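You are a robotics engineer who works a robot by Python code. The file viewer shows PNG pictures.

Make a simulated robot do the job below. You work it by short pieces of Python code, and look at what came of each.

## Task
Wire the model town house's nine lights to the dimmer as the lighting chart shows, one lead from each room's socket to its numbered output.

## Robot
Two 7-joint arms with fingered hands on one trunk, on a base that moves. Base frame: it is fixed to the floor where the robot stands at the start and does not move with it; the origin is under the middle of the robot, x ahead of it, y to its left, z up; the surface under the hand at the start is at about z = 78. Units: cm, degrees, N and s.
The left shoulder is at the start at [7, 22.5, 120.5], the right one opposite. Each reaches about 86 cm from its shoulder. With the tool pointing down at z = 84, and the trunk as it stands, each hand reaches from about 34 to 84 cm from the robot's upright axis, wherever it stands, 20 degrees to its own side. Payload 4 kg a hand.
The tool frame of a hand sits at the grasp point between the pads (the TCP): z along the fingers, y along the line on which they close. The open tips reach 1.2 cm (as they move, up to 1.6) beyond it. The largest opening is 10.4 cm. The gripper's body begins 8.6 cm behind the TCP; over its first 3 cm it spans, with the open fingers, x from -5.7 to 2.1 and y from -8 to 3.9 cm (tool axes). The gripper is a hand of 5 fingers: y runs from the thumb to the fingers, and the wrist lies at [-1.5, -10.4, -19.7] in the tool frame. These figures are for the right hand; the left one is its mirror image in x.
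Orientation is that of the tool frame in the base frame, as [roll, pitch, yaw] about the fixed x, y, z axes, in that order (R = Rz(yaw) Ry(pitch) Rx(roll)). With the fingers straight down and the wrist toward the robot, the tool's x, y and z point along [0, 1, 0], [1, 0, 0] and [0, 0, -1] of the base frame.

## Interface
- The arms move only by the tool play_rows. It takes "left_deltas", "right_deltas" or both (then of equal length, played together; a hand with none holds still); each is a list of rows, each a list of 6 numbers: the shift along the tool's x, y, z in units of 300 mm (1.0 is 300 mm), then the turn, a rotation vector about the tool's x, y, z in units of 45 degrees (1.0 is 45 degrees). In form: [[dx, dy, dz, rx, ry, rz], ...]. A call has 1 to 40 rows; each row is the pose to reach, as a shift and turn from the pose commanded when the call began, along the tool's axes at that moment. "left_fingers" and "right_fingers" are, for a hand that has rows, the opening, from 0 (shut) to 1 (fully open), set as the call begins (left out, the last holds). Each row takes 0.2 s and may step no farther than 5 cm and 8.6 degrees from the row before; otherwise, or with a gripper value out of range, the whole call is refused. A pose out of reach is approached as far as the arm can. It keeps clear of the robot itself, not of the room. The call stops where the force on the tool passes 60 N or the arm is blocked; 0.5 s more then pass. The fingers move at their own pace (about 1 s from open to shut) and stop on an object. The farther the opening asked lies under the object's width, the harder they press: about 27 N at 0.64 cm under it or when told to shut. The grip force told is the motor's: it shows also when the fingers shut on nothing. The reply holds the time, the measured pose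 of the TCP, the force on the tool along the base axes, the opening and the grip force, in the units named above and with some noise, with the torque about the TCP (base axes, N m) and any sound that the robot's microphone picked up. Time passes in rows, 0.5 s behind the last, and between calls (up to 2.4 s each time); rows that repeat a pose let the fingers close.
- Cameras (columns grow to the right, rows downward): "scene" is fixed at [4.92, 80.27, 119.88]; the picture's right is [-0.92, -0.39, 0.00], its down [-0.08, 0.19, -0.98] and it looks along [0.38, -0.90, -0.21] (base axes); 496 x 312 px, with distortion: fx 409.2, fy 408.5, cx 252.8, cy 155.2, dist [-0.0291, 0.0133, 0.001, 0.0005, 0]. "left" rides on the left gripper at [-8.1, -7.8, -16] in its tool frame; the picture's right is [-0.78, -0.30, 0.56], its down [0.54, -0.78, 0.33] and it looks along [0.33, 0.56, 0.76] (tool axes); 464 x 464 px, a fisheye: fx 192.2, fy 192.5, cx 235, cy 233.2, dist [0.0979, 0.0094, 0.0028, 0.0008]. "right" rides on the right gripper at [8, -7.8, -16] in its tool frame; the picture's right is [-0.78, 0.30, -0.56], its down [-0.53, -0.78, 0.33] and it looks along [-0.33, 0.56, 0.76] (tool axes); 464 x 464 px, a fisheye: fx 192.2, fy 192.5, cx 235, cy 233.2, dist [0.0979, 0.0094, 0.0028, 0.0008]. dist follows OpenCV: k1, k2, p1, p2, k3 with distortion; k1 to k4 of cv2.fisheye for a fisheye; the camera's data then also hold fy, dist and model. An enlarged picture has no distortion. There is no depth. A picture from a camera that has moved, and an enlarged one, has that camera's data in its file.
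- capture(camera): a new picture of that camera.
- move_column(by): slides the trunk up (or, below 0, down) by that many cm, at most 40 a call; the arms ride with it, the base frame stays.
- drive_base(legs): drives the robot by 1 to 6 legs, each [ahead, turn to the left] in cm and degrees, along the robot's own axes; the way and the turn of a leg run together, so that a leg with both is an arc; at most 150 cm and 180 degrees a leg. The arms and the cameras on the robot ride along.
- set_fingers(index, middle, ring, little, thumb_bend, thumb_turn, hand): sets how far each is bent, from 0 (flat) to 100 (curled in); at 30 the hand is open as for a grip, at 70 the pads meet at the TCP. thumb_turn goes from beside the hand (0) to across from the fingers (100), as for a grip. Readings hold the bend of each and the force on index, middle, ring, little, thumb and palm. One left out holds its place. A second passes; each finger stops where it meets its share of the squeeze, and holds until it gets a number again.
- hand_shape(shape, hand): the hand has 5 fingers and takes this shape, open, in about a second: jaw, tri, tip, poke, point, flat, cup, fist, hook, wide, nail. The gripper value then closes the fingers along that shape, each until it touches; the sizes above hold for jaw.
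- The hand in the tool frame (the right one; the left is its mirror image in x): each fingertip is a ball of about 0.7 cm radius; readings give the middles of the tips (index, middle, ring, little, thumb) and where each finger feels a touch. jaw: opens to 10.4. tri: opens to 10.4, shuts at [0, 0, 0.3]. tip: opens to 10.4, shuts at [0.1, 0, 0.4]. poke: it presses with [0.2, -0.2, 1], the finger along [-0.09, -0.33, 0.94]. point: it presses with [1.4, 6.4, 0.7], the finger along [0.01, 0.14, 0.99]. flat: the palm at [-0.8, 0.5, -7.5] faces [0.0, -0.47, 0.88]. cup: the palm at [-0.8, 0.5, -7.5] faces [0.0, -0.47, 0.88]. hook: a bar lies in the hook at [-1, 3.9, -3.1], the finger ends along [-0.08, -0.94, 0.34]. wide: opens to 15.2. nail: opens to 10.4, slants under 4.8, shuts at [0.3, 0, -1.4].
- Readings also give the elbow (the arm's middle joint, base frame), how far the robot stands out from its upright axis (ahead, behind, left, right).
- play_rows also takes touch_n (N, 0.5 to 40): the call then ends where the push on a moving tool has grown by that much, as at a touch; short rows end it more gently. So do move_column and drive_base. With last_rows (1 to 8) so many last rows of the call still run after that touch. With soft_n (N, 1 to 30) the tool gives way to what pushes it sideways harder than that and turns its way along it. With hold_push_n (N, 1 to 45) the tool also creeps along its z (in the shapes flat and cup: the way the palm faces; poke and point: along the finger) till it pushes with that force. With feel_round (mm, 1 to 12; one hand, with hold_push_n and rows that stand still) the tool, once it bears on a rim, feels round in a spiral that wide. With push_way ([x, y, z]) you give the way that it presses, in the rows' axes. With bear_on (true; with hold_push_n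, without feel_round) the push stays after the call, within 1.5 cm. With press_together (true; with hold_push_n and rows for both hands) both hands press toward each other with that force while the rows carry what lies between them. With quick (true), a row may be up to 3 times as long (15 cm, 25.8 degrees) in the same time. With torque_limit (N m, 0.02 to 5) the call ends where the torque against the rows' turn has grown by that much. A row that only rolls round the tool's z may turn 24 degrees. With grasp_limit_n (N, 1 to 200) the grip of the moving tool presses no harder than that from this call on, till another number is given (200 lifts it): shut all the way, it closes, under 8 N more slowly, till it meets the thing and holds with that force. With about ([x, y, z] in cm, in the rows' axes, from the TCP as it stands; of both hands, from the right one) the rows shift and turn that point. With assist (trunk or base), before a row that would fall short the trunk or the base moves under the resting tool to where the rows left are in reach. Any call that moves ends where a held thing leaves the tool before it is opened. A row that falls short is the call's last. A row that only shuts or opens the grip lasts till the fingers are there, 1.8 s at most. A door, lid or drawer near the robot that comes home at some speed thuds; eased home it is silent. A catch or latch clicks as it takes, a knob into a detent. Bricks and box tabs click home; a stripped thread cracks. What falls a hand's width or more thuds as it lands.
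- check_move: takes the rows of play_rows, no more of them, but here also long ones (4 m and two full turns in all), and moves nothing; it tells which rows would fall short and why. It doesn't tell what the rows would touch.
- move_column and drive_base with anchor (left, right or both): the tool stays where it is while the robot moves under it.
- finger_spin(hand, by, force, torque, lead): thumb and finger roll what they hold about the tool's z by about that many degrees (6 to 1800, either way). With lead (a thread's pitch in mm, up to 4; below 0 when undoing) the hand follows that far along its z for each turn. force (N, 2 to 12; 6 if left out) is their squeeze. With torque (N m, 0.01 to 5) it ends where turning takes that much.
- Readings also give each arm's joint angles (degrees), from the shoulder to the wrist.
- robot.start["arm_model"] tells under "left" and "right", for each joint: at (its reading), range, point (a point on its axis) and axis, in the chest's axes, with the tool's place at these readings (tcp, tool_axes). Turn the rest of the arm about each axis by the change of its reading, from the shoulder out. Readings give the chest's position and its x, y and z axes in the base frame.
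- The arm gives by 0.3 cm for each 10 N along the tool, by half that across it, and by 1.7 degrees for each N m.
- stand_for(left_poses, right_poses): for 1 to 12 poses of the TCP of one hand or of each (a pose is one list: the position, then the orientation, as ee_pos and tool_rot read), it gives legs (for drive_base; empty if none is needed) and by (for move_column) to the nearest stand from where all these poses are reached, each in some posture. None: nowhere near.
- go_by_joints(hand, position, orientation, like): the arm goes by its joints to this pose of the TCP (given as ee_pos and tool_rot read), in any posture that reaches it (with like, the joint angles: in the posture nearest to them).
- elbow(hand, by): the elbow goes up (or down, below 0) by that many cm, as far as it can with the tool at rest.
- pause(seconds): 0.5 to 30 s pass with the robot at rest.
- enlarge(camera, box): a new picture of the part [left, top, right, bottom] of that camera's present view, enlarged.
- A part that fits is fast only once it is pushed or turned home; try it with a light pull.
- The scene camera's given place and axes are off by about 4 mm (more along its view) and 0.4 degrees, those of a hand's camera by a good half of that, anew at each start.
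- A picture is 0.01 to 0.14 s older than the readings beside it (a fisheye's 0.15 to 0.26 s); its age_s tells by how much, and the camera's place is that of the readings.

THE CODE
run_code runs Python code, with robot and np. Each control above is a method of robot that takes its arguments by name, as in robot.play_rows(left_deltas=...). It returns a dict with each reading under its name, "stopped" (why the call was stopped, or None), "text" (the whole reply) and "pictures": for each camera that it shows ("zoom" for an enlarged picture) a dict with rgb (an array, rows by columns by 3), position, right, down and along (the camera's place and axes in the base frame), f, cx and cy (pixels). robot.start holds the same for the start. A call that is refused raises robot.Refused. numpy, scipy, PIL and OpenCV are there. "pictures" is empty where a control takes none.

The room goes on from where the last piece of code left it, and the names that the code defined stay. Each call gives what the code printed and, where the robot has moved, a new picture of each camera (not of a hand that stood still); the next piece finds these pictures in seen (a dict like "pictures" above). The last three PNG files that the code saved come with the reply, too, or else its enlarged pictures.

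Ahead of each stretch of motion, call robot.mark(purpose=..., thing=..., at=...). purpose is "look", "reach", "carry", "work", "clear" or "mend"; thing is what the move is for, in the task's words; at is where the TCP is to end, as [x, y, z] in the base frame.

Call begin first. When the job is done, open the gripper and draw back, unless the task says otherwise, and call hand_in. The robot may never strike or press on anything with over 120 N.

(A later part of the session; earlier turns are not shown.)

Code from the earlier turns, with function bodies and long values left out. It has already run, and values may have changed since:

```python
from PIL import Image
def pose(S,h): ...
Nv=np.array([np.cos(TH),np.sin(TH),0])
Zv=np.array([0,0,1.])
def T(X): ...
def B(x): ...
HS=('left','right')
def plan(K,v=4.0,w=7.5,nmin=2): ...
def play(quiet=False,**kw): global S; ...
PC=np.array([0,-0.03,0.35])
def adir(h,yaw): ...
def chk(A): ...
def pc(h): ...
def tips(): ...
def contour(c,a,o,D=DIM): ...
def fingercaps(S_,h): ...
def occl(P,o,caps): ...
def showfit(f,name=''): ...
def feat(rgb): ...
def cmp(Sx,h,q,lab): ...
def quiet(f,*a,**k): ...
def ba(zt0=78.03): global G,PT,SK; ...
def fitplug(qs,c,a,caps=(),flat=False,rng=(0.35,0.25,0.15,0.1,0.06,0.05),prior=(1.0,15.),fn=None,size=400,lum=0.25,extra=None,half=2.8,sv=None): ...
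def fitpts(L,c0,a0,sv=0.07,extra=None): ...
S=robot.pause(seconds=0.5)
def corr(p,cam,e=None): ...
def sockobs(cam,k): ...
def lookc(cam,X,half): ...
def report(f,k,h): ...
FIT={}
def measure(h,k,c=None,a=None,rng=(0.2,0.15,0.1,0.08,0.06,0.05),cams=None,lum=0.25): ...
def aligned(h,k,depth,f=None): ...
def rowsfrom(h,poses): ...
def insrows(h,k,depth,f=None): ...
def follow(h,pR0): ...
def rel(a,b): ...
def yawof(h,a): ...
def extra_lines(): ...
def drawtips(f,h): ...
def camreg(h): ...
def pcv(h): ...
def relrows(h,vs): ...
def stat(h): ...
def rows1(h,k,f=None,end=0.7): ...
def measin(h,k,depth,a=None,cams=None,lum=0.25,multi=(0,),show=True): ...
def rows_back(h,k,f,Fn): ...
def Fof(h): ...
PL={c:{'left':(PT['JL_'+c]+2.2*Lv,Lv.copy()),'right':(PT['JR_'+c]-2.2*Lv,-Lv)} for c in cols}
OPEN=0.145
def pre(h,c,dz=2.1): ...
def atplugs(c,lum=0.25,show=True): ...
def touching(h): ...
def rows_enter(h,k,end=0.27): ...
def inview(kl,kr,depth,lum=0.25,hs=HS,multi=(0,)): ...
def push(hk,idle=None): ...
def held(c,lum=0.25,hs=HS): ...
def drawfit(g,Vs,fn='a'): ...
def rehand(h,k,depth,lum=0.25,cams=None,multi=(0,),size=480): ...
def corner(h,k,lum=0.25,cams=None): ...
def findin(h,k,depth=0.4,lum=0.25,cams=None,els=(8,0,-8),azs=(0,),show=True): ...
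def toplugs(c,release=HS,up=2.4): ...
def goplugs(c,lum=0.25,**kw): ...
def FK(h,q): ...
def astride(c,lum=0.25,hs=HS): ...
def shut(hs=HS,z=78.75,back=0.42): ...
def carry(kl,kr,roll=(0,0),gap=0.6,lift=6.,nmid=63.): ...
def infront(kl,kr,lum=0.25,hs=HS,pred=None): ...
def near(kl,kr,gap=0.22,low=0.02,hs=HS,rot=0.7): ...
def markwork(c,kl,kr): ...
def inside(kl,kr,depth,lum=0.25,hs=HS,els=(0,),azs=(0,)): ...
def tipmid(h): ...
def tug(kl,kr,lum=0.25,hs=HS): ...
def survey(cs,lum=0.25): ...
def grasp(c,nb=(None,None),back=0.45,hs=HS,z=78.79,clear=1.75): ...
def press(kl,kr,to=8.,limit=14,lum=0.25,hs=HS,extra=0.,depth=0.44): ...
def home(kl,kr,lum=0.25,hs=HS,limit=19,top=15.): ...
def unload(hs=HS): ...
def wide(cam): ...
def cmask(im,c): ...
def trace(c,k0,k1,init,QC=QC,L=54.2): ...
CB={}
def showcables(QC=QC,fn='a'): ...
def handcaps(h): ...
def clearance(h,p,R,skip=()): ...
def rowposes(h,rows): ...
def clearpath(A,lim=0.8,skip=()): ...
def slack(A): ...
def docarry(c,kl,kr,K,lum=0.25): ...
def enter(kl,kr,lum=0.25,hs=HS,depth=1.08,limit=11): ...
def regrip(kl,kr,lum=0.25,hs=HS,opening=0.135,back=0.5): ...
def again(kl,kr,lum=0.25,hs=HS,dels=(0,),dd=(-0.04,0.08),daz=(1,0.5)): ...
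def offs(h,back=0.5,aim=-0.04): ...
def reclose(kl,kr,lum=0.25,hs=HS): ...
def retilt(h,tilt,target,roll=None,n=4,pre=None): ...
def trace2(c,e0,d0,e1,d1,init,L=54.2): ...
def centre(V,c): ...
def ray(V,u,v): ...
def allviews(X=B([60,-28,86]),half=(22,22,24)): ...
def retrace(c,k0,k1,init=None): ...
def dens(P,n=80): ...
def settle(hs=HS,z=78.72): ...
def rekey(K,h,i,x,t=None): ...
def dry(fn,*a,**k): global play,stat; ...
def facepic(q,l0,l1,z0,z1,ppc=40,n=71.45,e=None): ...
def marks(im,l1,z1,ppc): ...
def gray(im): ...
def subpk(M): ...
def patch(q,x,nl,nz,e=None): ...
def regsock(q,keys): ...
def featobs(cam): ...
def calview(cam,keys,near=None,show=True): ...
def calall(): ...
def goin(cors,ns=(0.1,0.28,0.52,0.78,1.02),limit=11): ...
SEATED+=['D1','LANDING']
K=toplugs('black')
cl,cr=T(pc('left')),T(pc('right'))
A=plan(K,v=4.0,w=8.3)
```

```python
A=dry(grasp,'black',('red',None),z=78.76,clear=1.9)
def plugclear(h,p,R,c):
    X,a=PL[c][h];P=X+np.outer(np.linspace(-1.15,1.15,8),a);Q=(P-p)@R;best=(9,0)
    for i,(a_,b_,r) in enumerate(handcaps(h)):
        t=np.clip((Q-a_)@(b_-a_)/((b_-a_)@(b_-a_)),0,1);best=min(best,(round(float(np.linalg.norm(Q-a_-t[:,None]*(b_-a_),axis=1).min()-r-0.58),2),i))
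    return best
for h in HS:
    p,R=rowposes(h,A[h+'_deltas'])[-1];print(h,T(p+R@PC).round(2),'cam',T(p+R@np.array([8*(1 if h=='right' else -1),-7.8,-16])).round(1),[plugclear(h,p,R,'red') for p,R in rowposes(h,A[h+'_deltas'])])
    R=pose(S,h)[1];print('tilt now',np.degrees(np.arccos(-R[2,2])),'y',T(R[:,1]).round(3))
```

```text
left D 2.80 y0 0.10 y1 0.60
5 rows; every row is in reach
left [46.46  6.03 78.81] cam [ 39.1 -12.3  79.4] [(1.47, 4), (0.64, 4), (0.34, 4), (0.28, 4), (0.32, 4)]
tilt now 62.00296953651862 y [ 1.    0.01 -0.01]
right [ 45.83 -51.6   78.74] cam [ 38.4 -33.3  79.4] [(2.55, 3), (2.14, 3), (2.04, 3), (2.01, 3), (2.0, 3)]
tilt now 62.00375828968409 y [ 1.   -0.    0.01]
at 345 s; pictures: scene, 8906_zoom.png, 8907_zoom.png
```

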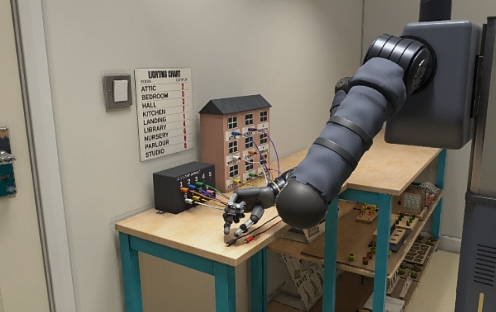

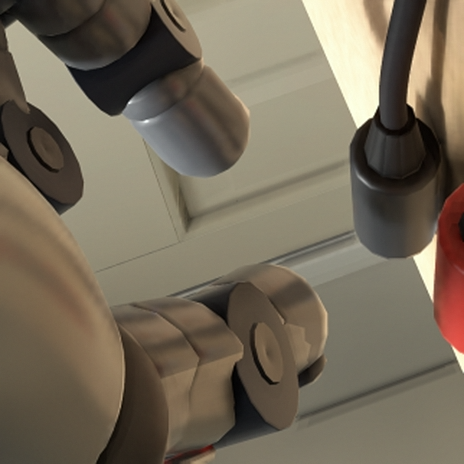

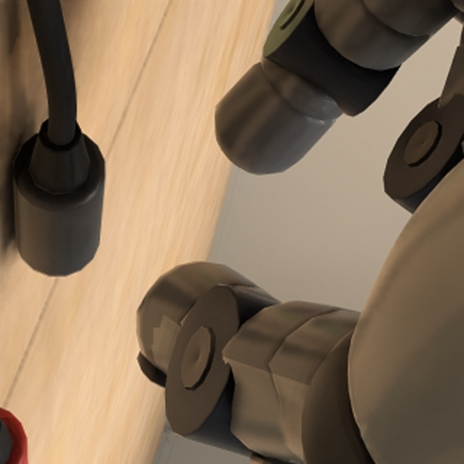

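```python
grasp('black',('red',None),z=78.76,clear=1.9);astride('black',lum=0.6);print(S['right_joint angles'])
```

```text
left D 2.80 y0 0.10 y1 0.60
None pc [46.32  6.21 78.91] F [-0.49 -0.08 -0.7 ] [0.0, 0.0] [] [[-0.1, 1.4, 0.43], [-0.01, -1.49, 0.34]] []
None pc [ 45.75 -51.54  78.66] F [0.15 0.94 3.4 ] [3.0, 0.3] [[0.28, 1.65, 1.17]] [[0.04, 1.52, 0.32], [0.02, -1.47, 0.3]] []
left pinch z 78.81 ahead 0.50 side -0.08 yaw diff 2.2 moved [ 0.45  0.04 -0.  ] [28, 34] touch False
right pinch z 78.72 ahead 0.54 side 0.00 yaw diff 1.1 moved [ 0.05 -0.01 -0.  ] [33, 0] touch True
[75.5, 14.5, -135.6, 104.8, 32.6, -113.5, 88.4]
at 347 s; pictures: scene, right, left, a.png
```

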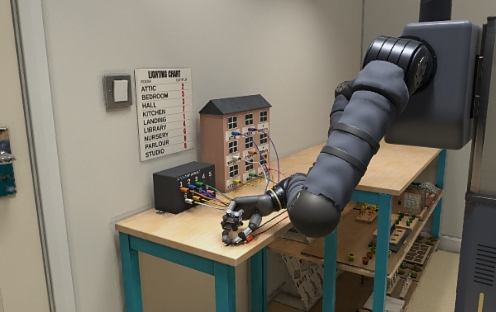

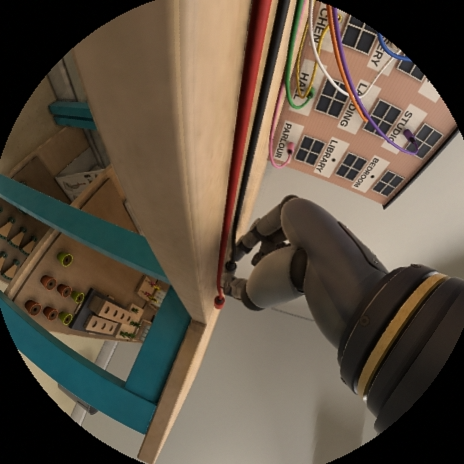

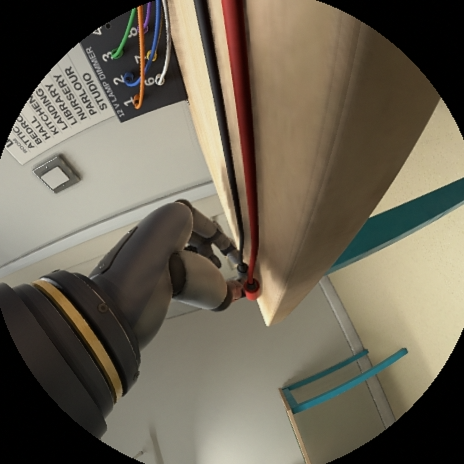

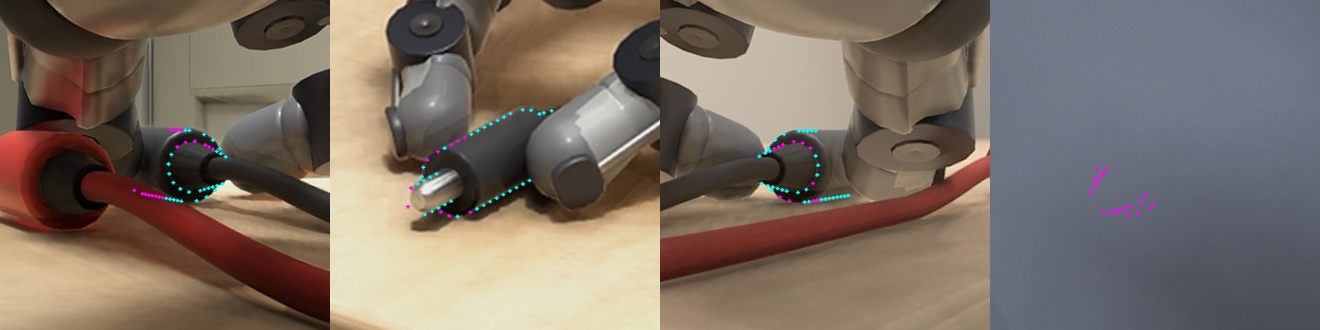

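```python
settle(z=78.70);shut(z=78.70,back=0.65);held('black',lum=0.6)
```

```text
None pc [46.26  6.18 78.57] F [-1.15 -1.    2.4 ] [1.0, 0.7] [[-0.55, 1.5, 1.1], [-0.68, -3.01, -1.76]] [[-0.1, 1.4, 0.43], [-0.01, -1.49, 0.34]] []
None pc [ 45.74 -51.57  78.64] F [-0.12  0.08  2.9 ] [2.4, 0.5] [[0.27, 1.68, 1.09], [0.49, -1.68, 0.9]] [[0.04, 1.52, 0.32], [0.02, -1.47, 0.3]] []
None pc [46.31  6.01 78.68] F [0.3  0.52 2.23] [6.3, 4.6] [[-0.17, 0.82, 0.59], [-0.07, -0.49, 0.43]] [[-0.13, 1.19, 0.43], [-0.04, -1.11, 0.27]] []
None pc [ 45.74 -51.55  78.68] F [-0.03 -0.34  3.79] [6.1, 2.6] [[0.27, 0.98, 0.85], [0.1, -0.54, 0.22]] [[0.18, 1.11, 0.29], [0.01, -1.2, 0.23]] []
left ahead 0.50 side 0.13 up -0.03 yaw diff 1.9 [22, 31]
right ahead 0.14 side -0.25 up -0.11 yaw diff -2.4 [20, 0]
at 349 s; pictures: scene, left, a.png
```

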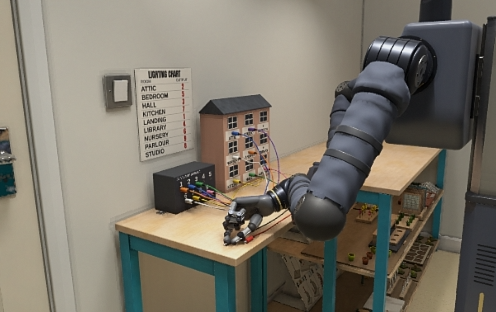

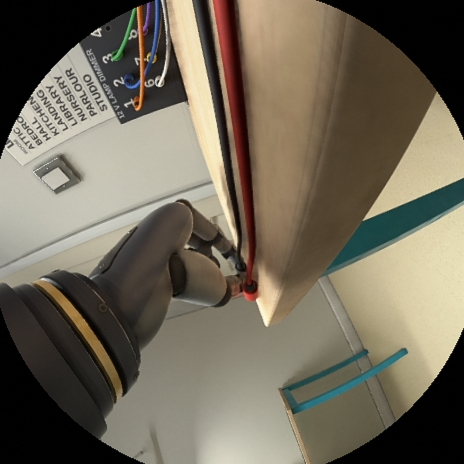

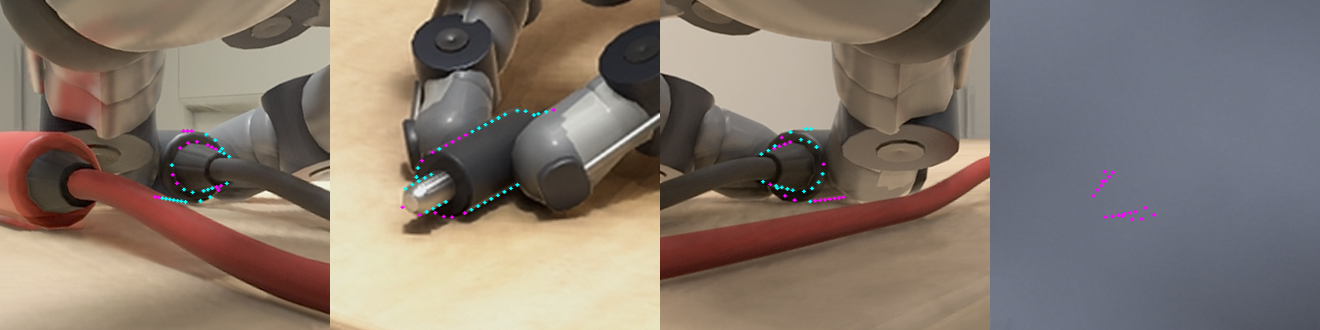

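```python
h='right';R=pose(S,h)[1];a=R[:,2].copy();a[2]=0;a/=np.linalg.norm(a);FIT[h]['a']=a;c=pcv(h)+0.42*a+0.08*R[:,1];c[2]=78.61;FIT[h]['c']=c
FIT['left']['c']=FIT['left']['c']-0.08*FIT['left']['a']-Zv*0.03
def ext(A,xs=(1,2,3)):
    A2={}
    for h in HS:
        P=rowposes(h,A[h+'_deltas']);p,R=P[-1];A2[h+'_deltas']=rowsfrom(h,P+[(p+Nv*x,R) for x in xs])
    return A2
for ro in((3,12),(0,20)):
    K=carry('D4','LIBRARY',roll=ro)
    rekey(K,'left',1,[57.5,-6.5,86.5]);rekey(K,'left',2,[65.8,-14.2,87.0])
    for h in HS:
        for k in K[h]:print(h,k[0],T(k[1]+k[2]@PC).round(1))
    A=plan(K,v=3.8,w=8.3);chk(ext(A));clearpath(ext(A,(1,2.2)));slack(A)
```

```text
left 0.18 [46.6  5.6 81.7]
left 0.56 [57.5 -6.5 86.5]
left 0.84 [ 65.8 -14.2  87. ]
left 1 [ 68.3 -14.7  85.4]
right 0.18 [ 46.  -51.1  81.7]
right 0.56 [ 57.  -51.3  87.5]
right 0.84 [ 66.3 -51.   90.2]
right 1 [ 68.3 -51.   90. ]
25 rows; every row is in reach
left {'green': (0.5, 'part', 4, 'row', 24), 'D3': (0.0, 'part', 4, 'row', 24), 'table': (-0.2, 'part', 17, 'row', 1)}
right {'table': (-0.2, 'part', 17, 'row', 1)}
span change [-0.  -0.1 -0.3 -0.8 -1.6 -2.8 -4.2 -5.8]
left 0.18 [46.6  5.6 81.7]
left 0.56 [57.5 -6.5 86.5]
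left 0.84 [ 65.8 -14.2  87. ]
left 1 [ 68.3 -14.7  85.4]
right 0.18 [ 46.  -51.1  81.7]
right 0.56 [ 57.  -51.3  87.5]
right 0.84 [ 66.3 -51.1  90.1]
right 1 [ 68.3 -51.   89.9]
25 rows; every row is in reach
left {'green': (0.6, 'part', 4, 'row', 23), 'D3': (0.1, 'part', 4, 'row', 24), 'table': (-0.2, 'part', 17, 'row', 1)}
right {'table': (-0.2, 'part', 17, 'row', 1)}
span change [-0.  -0.1 -0.3 -0.8 -1.6 -2.8 -4.2 -5.8]
at 349 s; pictures: scene, 9033_zoom.png, 9034_zoom.png, 9035_zoom.png
```

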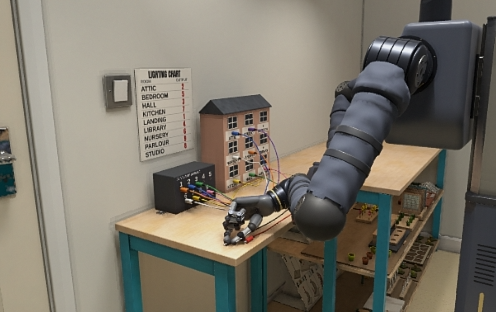

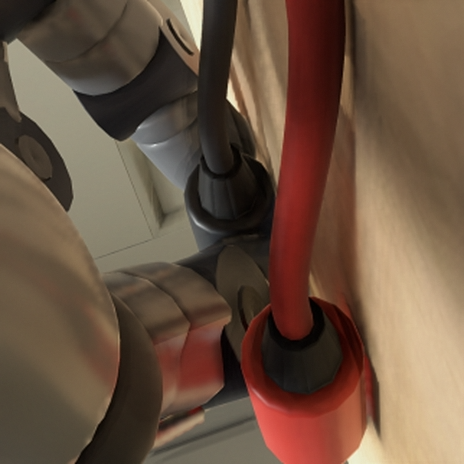

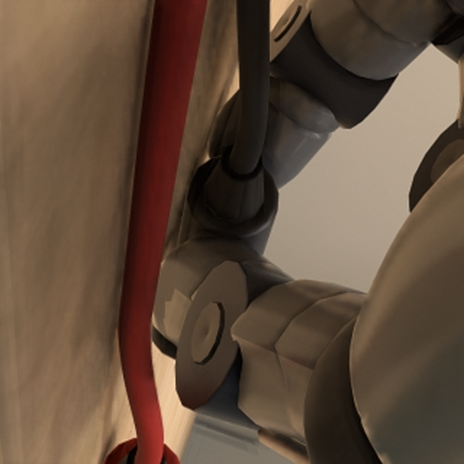

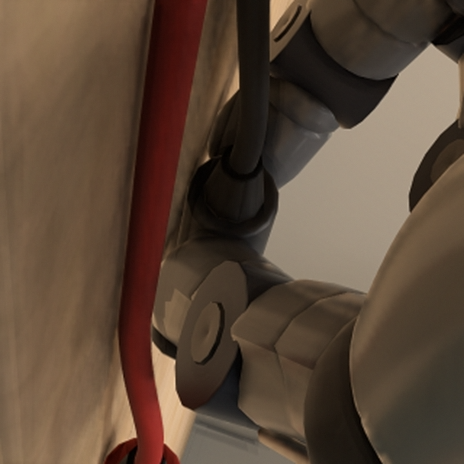

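```python
K=carry('D4','LIBRARY',roll=(0,12));rekey(K,'left',1,[57.5,-6.5,86.5]);rekey(K,'left',2,[65.8,-14.2,87.0])
docarry('black','D4','LIBRARY',K,lum=0.6)
```

```text
22 rows; every row is in reach
span change [-0.  -0.1 -0.3 -0.8 -1.6 -2.8 -4.2 -5.8]
None pc [ 68.35 -14.77  85.26] F [ 0.07 -0.39  0.1 ] [4.3, 4.2] [[-0.1, 0.59, 0.45], [-0.21, -0.46, 0.41]] [[-0.11, 1.07, 0.39], [-0.04, -1.11, 0.27]] []
[47.3, 46.3, -74.1, 96.9, 8.4, -16.3, -17.2]
None pc [ 68.31 -51.32  89.61] F [ 0.2   0.03 -1.  ] [3.3, 3.4] [[0.24, 0.62, 0.49], [0.17, -0.6, 0.36]] [[0.02, 1.1, 0.43], [0.01, -1.09, 0.28]] []
[88.5, 52.6, -128.2, 87.7, -112.7, -26.9, 135.9]
left D4 tip->socket [0.6, -0.24, 0.25] az 3.5 el -1.9 ahead 0.44 up -0.06 side -0.05 [23, 17, 6] sh [-0.    0.01  0.   -0.01  0.    0.  ] [0.025, 0.025, 0.035]
right LIBRARY tip->socket [0.37, 0.16, 0.43] az 0.4 el 1.1 ahead 0.60 up -0.26 side 0.02 [31, 27] sh [ 0.    0.01 -0.   -0.01] [0.025, 0.025]
at 353 s; pictures: scene, right, left, a.png
```

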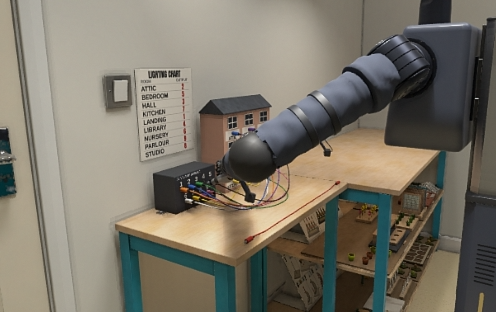

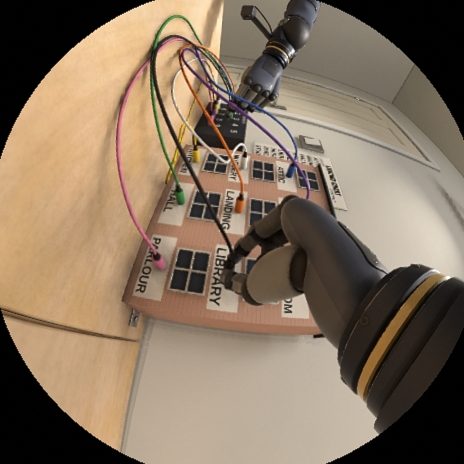

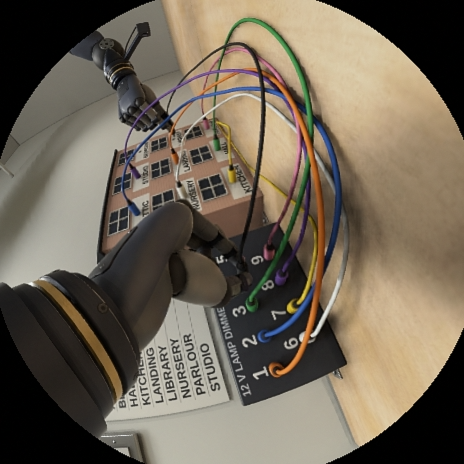

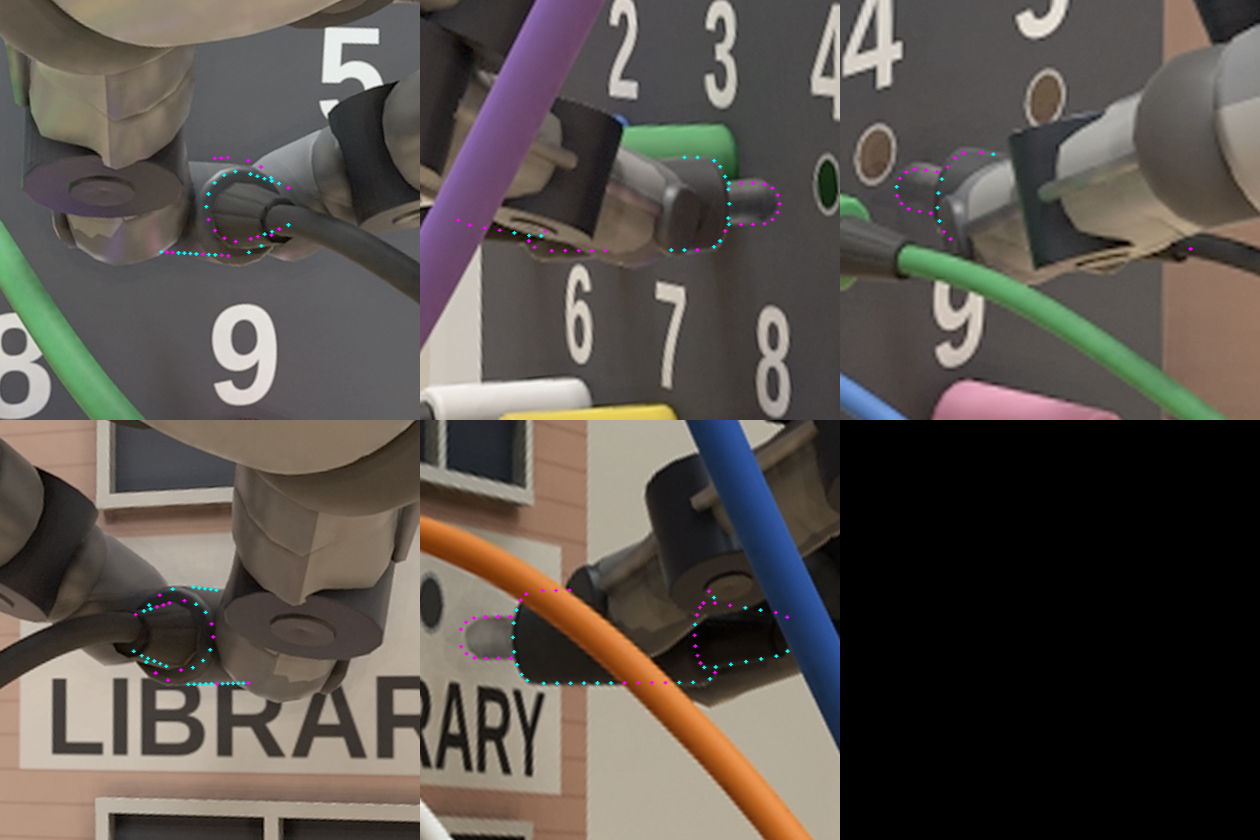

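```python
markwork('black','D4','LIBRARY');near('D4','LIBRARY',gap=0.12,rot=0);infront('D4','LIBRARY',lum=0.6)
```

```text
None pc [ 68.66 -14.98  85.27] F [-0.9  -0.05 -0.2 ] [4.3, 4.1] [[-0.1, 0.54, 0.39], [-0.18, -0.52, 0.37]] [[-0.11, 1.07, 0.39], [-0.12, -1.1, 0.36]] []
None pc [ 68.57 -50.98  90.02] F [-0.1   0.59  0.  ] [3.3, 3.3] [[0.19, 0.59, 0.52], [0.26, -0.54, 0.39]] [[0.02, 1.1, 0.43], [0.01, -1.09, 0.28]] []
left D4 tip->socket [0.17, 0.05, 0.18] az 3.7 el -3.2 ahead 0.48 up -0.07 side -0.04 [20, 15, 10] sh [ 0.    0.01 -0.   -0.   -0.   -0.02] [0.025, 0.025, 0.035]
right LIBRARY tip->socket [0.1, -0.13, 0.0] az 1.2 el 1.0 ahead 0.60 up -0.25 side 0.06 [29, 31] sh [ 0.    0.01 -0.   -0.01] [0.025, 0.025]
at 354 s; pictures: scene, right, left, a.png
```

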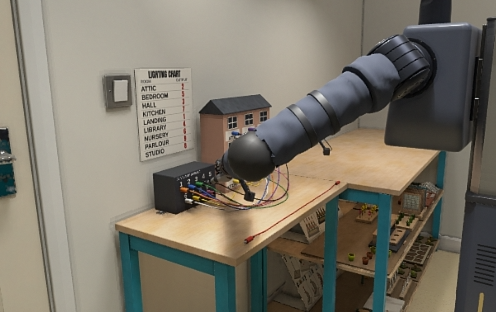

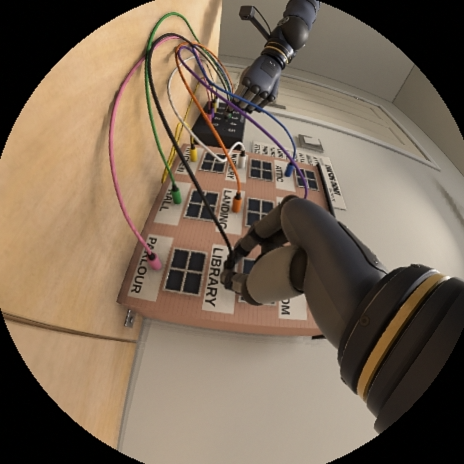

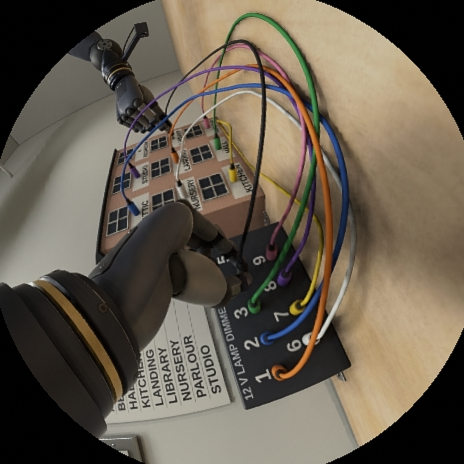

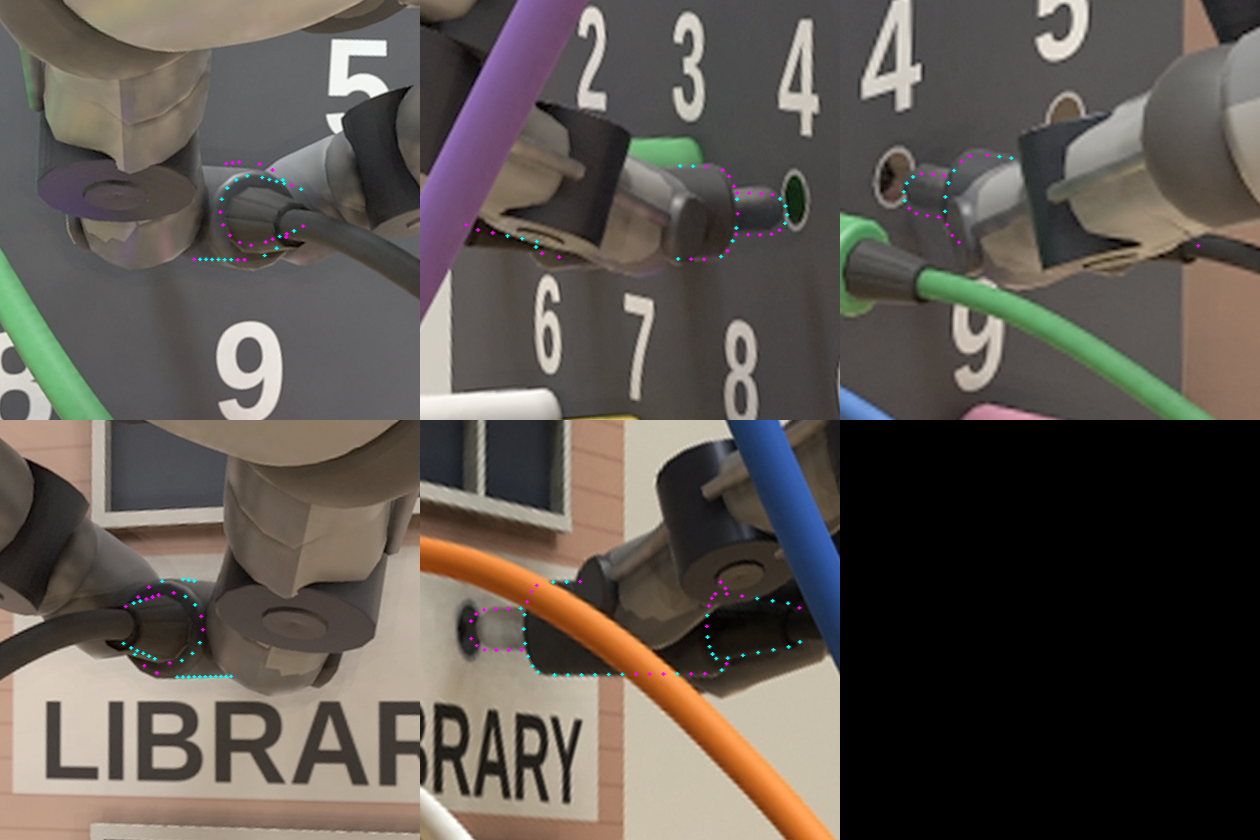

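```python
goin({'left':[0.1,0.04,0.11],'right':[0.06,-0.08,0.0]},ns=(0.08,0.3,0.56,0.85,1.12))
inside('D4','LIBRARY',(0.33,0.45),lum=0.6,els=(1,))
```

```text
None pc [ 69.5  -14.88  85.55] F [-6.07 -0.71 -0.4 ] [12.1, 11.6] [[-0.07, 0.75, 0.57], [-0.16, -0.48, 0.37]] [[-0.07, 1.07, 0.4], [-0.11, -0.96, 0.38]] []
None pc [ 69.17 -50.87  90.04] F [-5.92  0.23  0.2 ] [10.0, 10.2] [[0.18, 0.6, 0.36], [0.23, -0.48, 0.36]] [[0.06, 1.01, 0.42], [0.19, -0.98, 0.27]] []
left D4 depth 0.53 az 0.5 el -1.2 ahead 0.34 up -0.17 side -0.06 [16, 27, 8] [43, 51]
right LIBRARY depth 0.48 az -2.5 el -0.8 ahead 0.46 up -0.31 side -0.01 [19, 31] [50, 50]
at 356 s; pictures: scene, right, left, a.png
```

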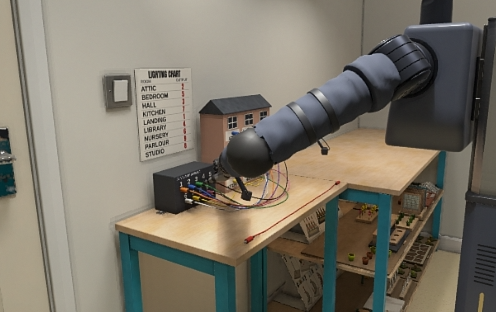

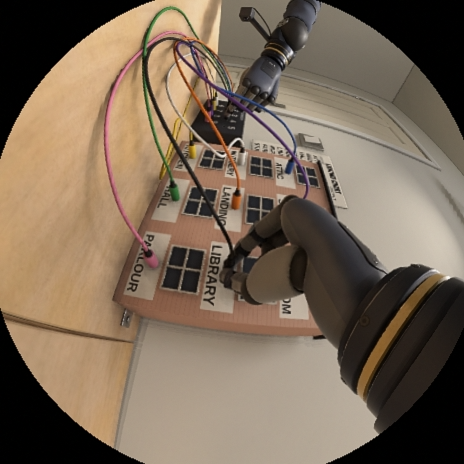

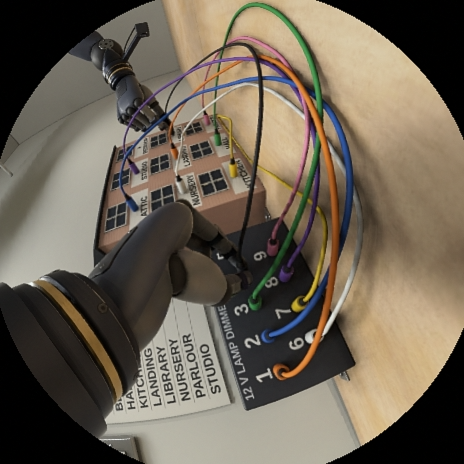

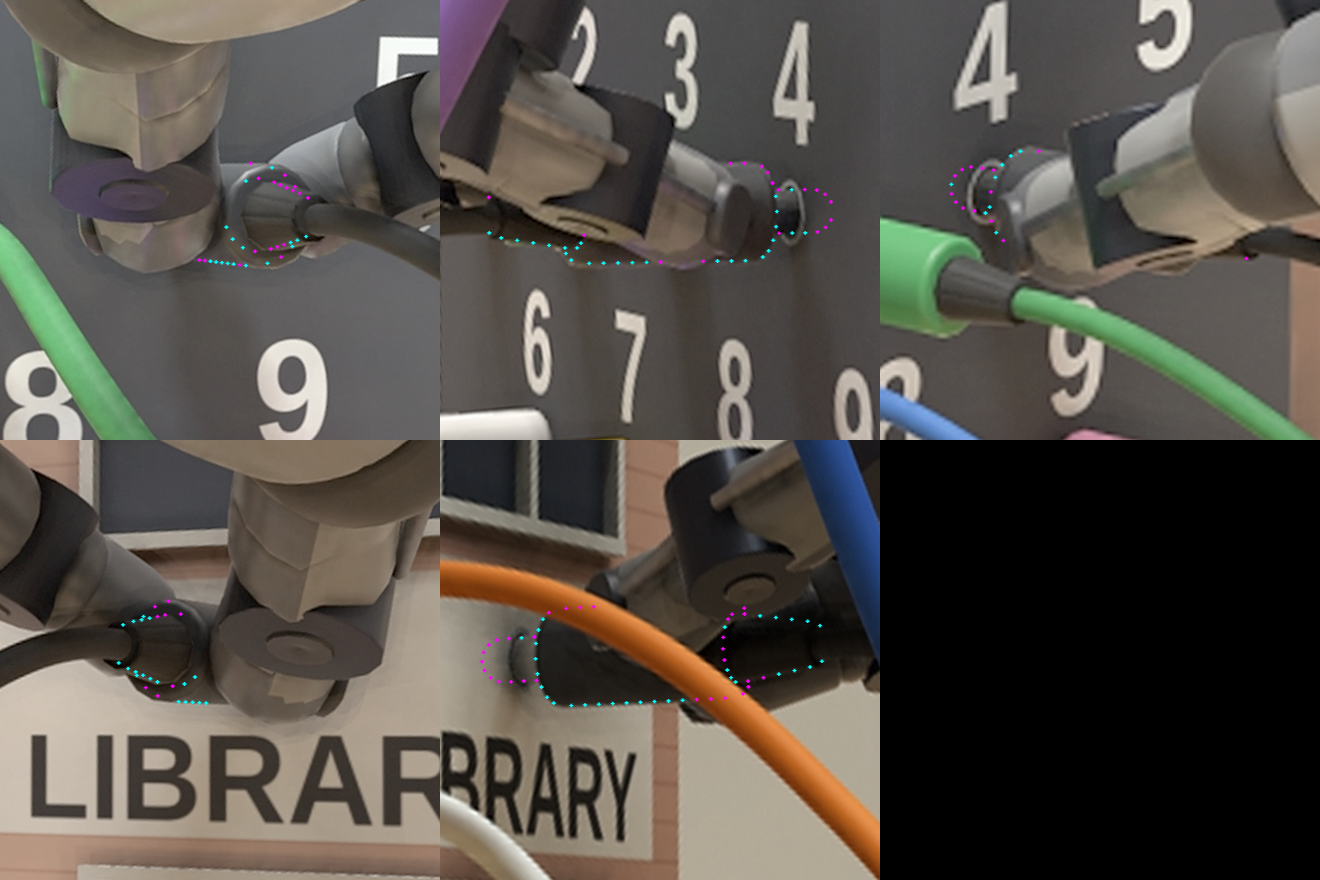

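```python
play(quiet=True,left_deltas=relrows('left',[[0.14,0.0,-0.02],[0.32,0.0,-0.03],[0.32,0,-0.03]]),right_deltas=relrows('right',[[0.14,-0.03,-0.02],[0.32,-0.06,-0.04],[0.32,-0.06,-0.04]]),grasp_limit_n=12.5)
for h in HS:stat(h)
inside('D4','LIBRARY',(0.52,0.95),lum=0.6,els=(0,))
```

```text
None pc [ 69.72 -14.87  85.42] F [-9.27  0.28 -0.3 ] [14.2, 14.7] [[-0.23, 0.65, 0.37], [-0.21, -0.55, 0.4]] [[-0.23, 1.11, 0.46], [-0.11, -0.96, 0.38]] []
None pc [ 69.42 -51.02  90.34] F [-6.56 -0.18 -0.4 ] [13.1, 12.5] [[0.48, 0.74, 0.42], [0.3, -0.57, 0.28]] [[0.41, 1.04, 0.42], [0.21, -1.01, 0.17]] []
left D4 depth 0.58 az 2.7 el 0.1 ahead 0.24 up -0.19 side -0.05 [12, 17, 5] [34, 34]
right LIBRARY depth 0.53 az -0.9 el -0.5 ahead 0.38 up -0.42 side 0.04 [30, 28] [58, 44]
at 356 s; pictures: scene, a.png
```

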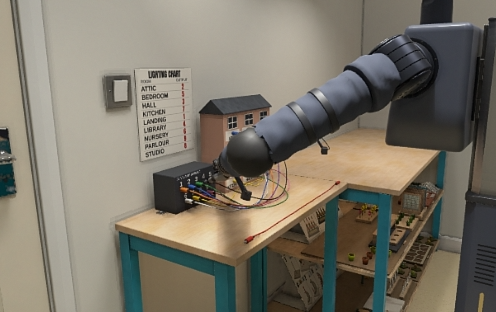

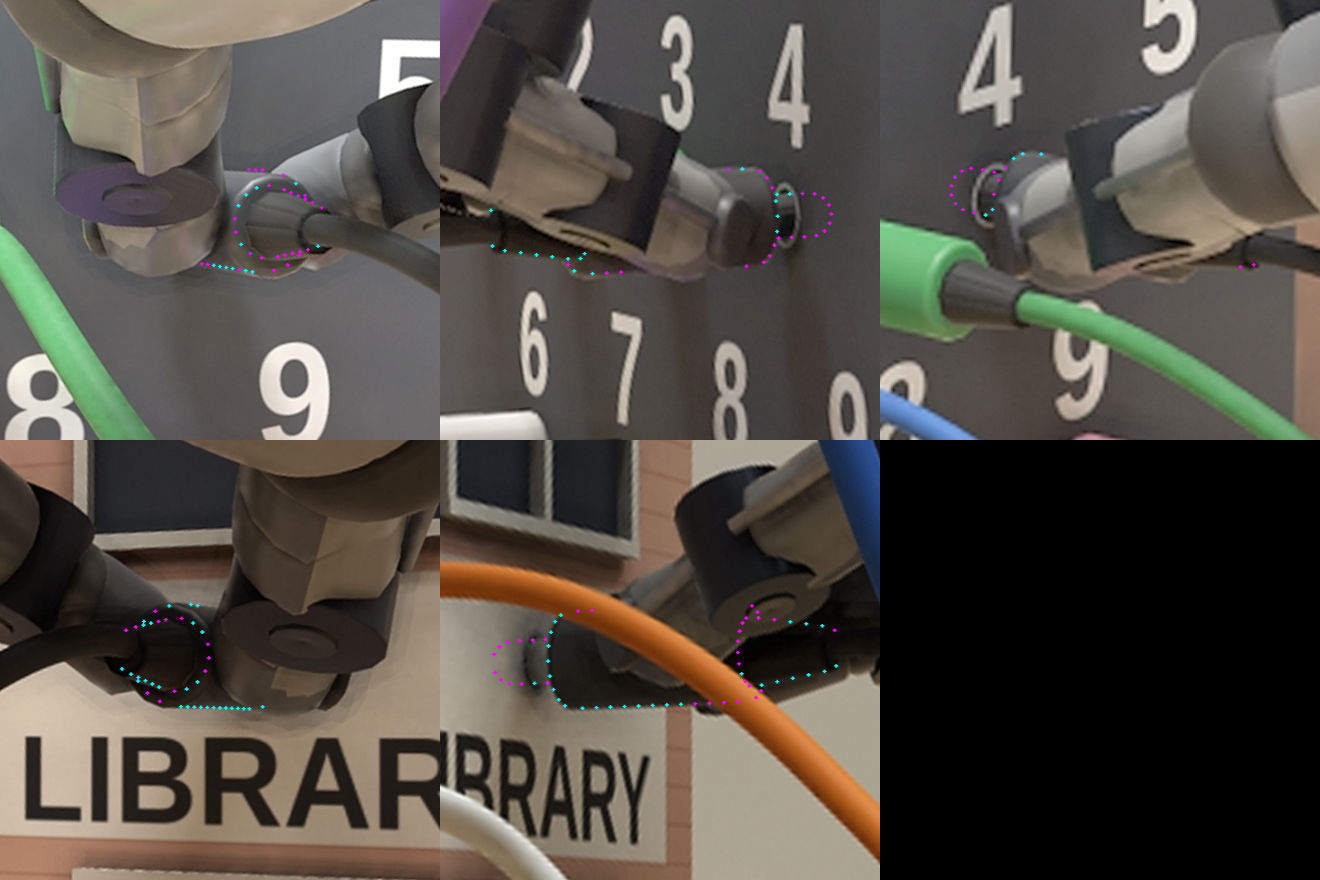

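```python
play(quiet=True,left_deltas=relrows('left',[[0.1,0.01,0.0],[0.26,0.02,0.0],[0.45,0.03,0.01],[0.45,0.03,0.01]]),right_deltas=relrows('right',[[0.07,0,-0.07],[0.2,0,-0.12],[0.35,-0.01,-0.14],[0.35,-0.01,-0.14]]),grasp_limit_n=13.5)
for h in HS:stat(h)
inside('D4','LIBRARY',(0.56,0.97),lum=0.6,els=(0,))
```

```text
None pc [ 70.19 -14.76  85.62] F [-8.34 -0.47  2.1 ] [14.5, 13.9] [[-0.55, 0.58, 0.43], [-0.16, -0.54, 0.4]] [[-0.55, 0.97, 0.45], [0.01, -0.9, 0.31]] ['heard: snap']
None pc [ 70.12 -50.78  90.38] F [-2.96  3.16  4.7 ] [0.0, 0.1] [] [[0.49, 0.51, 0.23], [-0.32, 0.03, -0.07]] ['heard: snap']
left D4 depth 0.45 az -4.3 el -2.7 ahead -0.41 up -0.29 side -0.19 [27, 7, 7] [41, 33]
right LIBRARY depth 0.82 az -0.2 el 4.1 ahead 0.09 up -0.76 side -0.15 [25, 23] [41, 48]
at 358 s; pictures: scene, right, left, a.png
```

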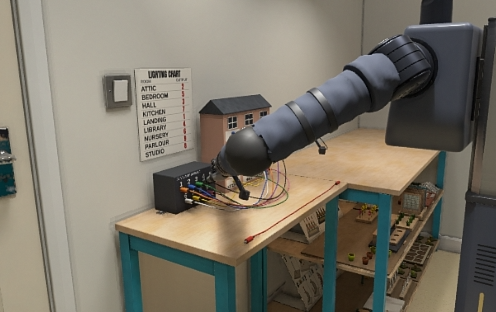

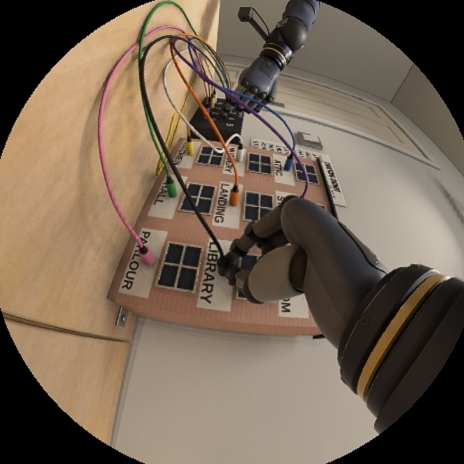

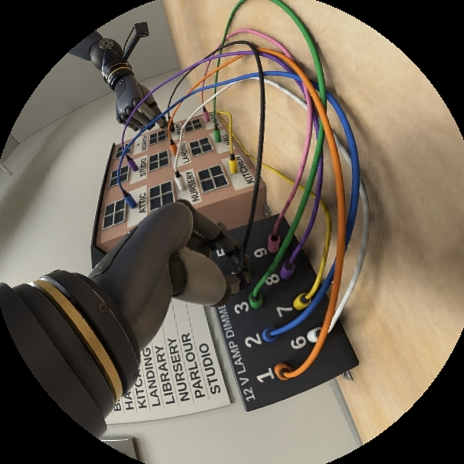

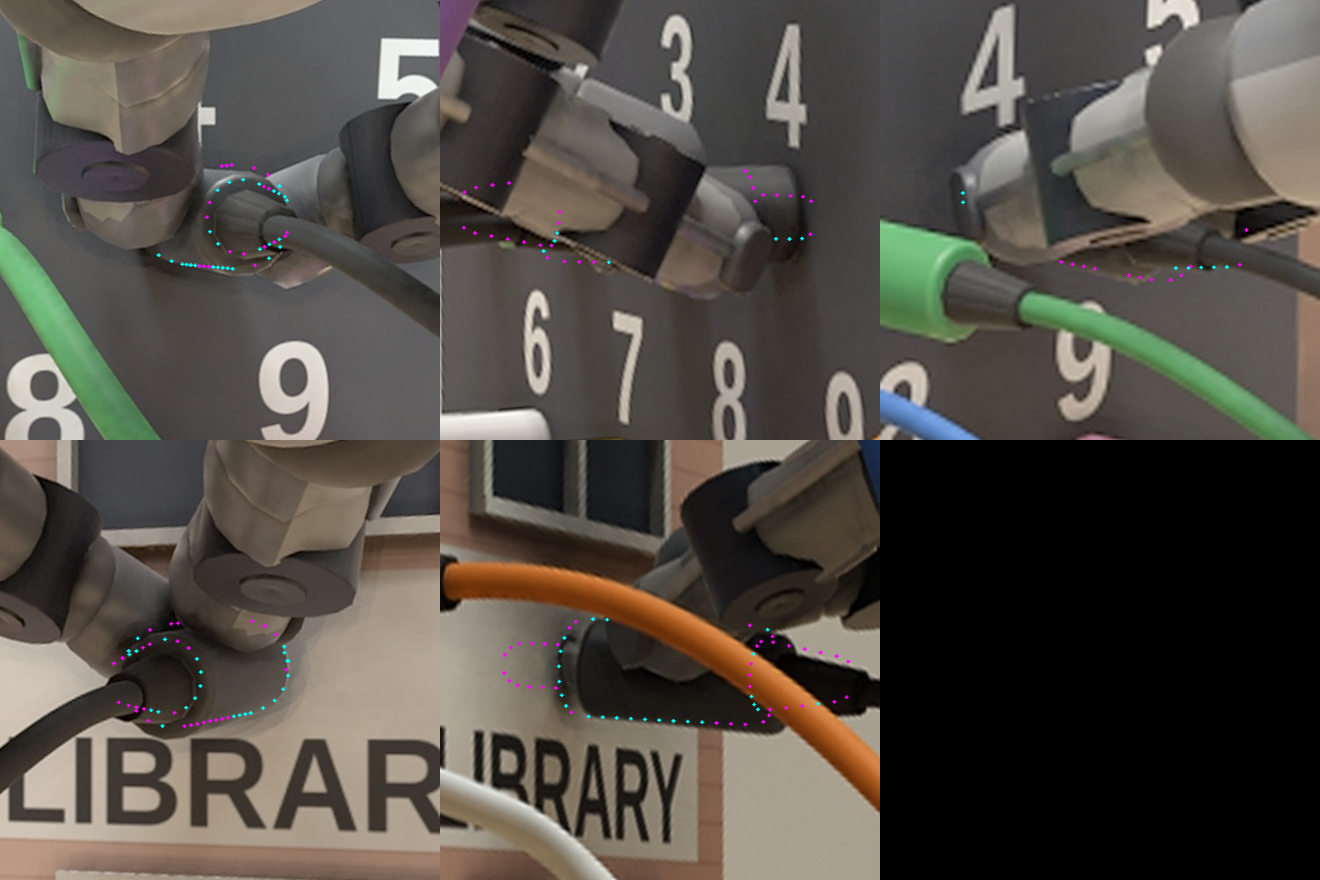

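```python
rows=retilt('right',72,[-1.1,0.2,-0.03],n=5);R=pose(S,'right')[1]
for i,dz in enumerate((0.25,0.3,0.2,0.08,0)):rows[i]=(np.array(rows[i])+np.r_[R.T@(Zv*dz)/30,0,0,0]).tolist()
A=dict(right_deltas=rows,left_deltas=relrows('left',[[-0.3,0,0],[-0.55,0,0],[-0.7,0,0.02],[-0.7,0,0.02],[-0.7,0,0.02]]))
if chk(A):
    clearpath(A,0.5)
    robot.mark(purpose='mend',thing='black lead: new grip on its plug in the Library socket',at=rowposes('right',rows)[-1][0].tolist())
    play(quiet=True,**A,left_fingers=0.145,right_fingers=0.15)
    for h in HS:stat(h)
    quiet(calall)
    f=findin('right','LIBRARY',(0.48,0.58),0.6,els=(1,5),azs=(0,));g=findin('left','D4',0.97,0.6,cams=['left','right','scene'],els=(0,))
    Image.fromarray(np.vstack([np.hstack(g['ims']),np.hstack(f['ims']+[np.zeros_like(f['ims'][0])])])).save('a.png');print(offs('right'))
```

```text
5 rows; every row is in reach
left {'D3': (0.4, 'part', 4, 'row', 1)}
right {}
None pc [ 70.12 -14.95  85.5 ] F [-0.38  0.44  0.2 ] [0.0, 0.0] [] [[-0.13, 1.38, 0.42], [0.01, -1.51, 0.3]] []
None pc [ 69.18 -50.96  89.99] F [-0.1  1.2  0.1] [0.0, 0.1] [] [[0.04, 1.51, 0.4], [0.01, -1.59, 0.25]] []
right LIBRARY depth 0.58 az -0.6 el 4.2 ahead 0.60 up -0.36 side -0.02 [41, 26] [67, 67, 66, 66]
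left D4 depth 0.81 az -1.7 el -1.1 ahead -0.00 up -0.15 side -0.10 [25, 25, 3] [53]
(array([ 0.1 ,  0.03, -0.26]), array([-0.07, -0.2 ,  0.98]))
at 359 s; pictures: scene, right, left, a.png
```

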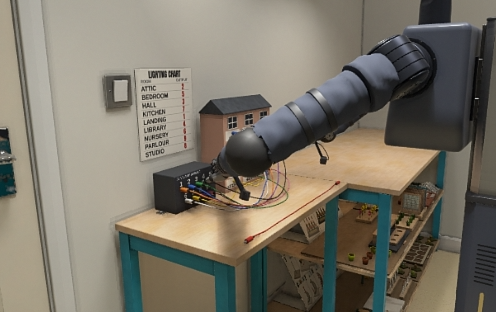

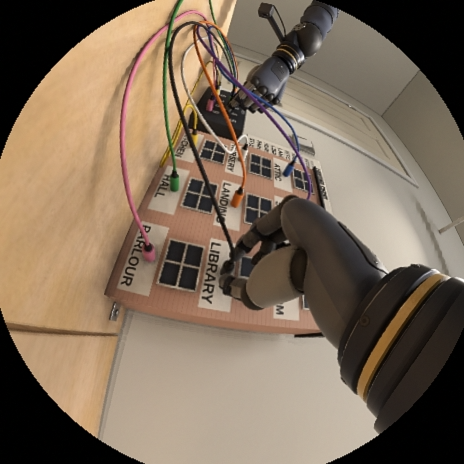

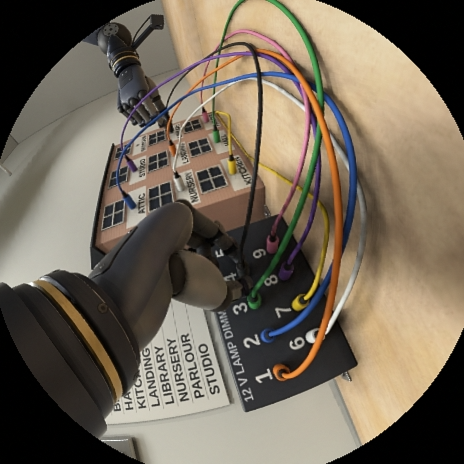

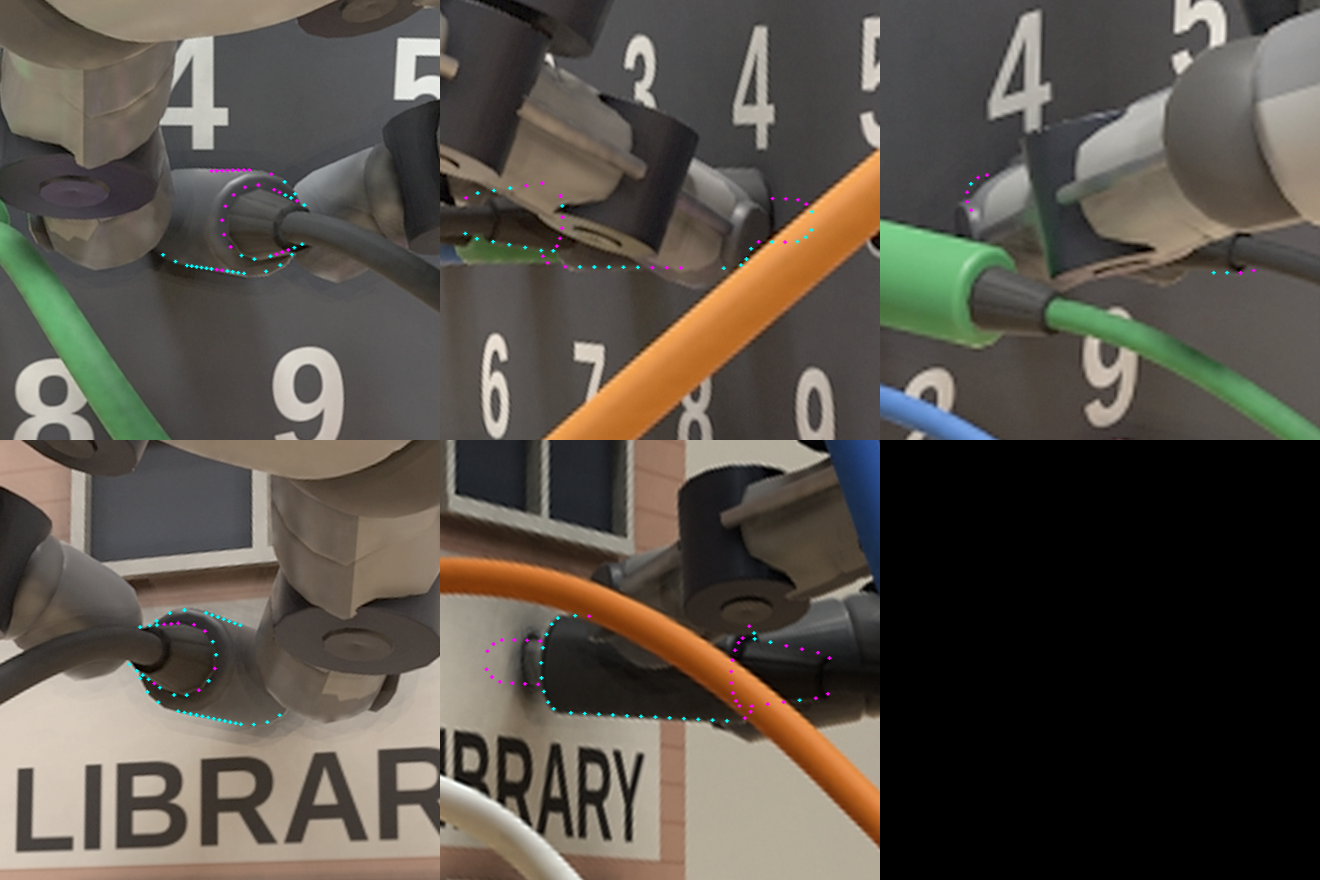

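```python
reclose('D4','LIBRARY',lum=0.6,hs=('right',))
```

```text
{'right': array([ 0.1 ,  0.03, -0.26])}
None pc [ 69.25 -50.87  89.71] F [-0.08 -0.62  0.11] [6.6, 7.4] [[0.1, 0.64, 0.39], [-0.02, -0.6, 0.34]] [[-0.02, 0.92, 0.34], [-0.07, -1.16, 0.26]] []
right LIBRARY depth 0.59 az -5.1 el 5.7 ahead 0.56 up -0.12 side 0.02 [27, 25] [50, 52]
at 361 s; pictures: scene, right, a.png
```

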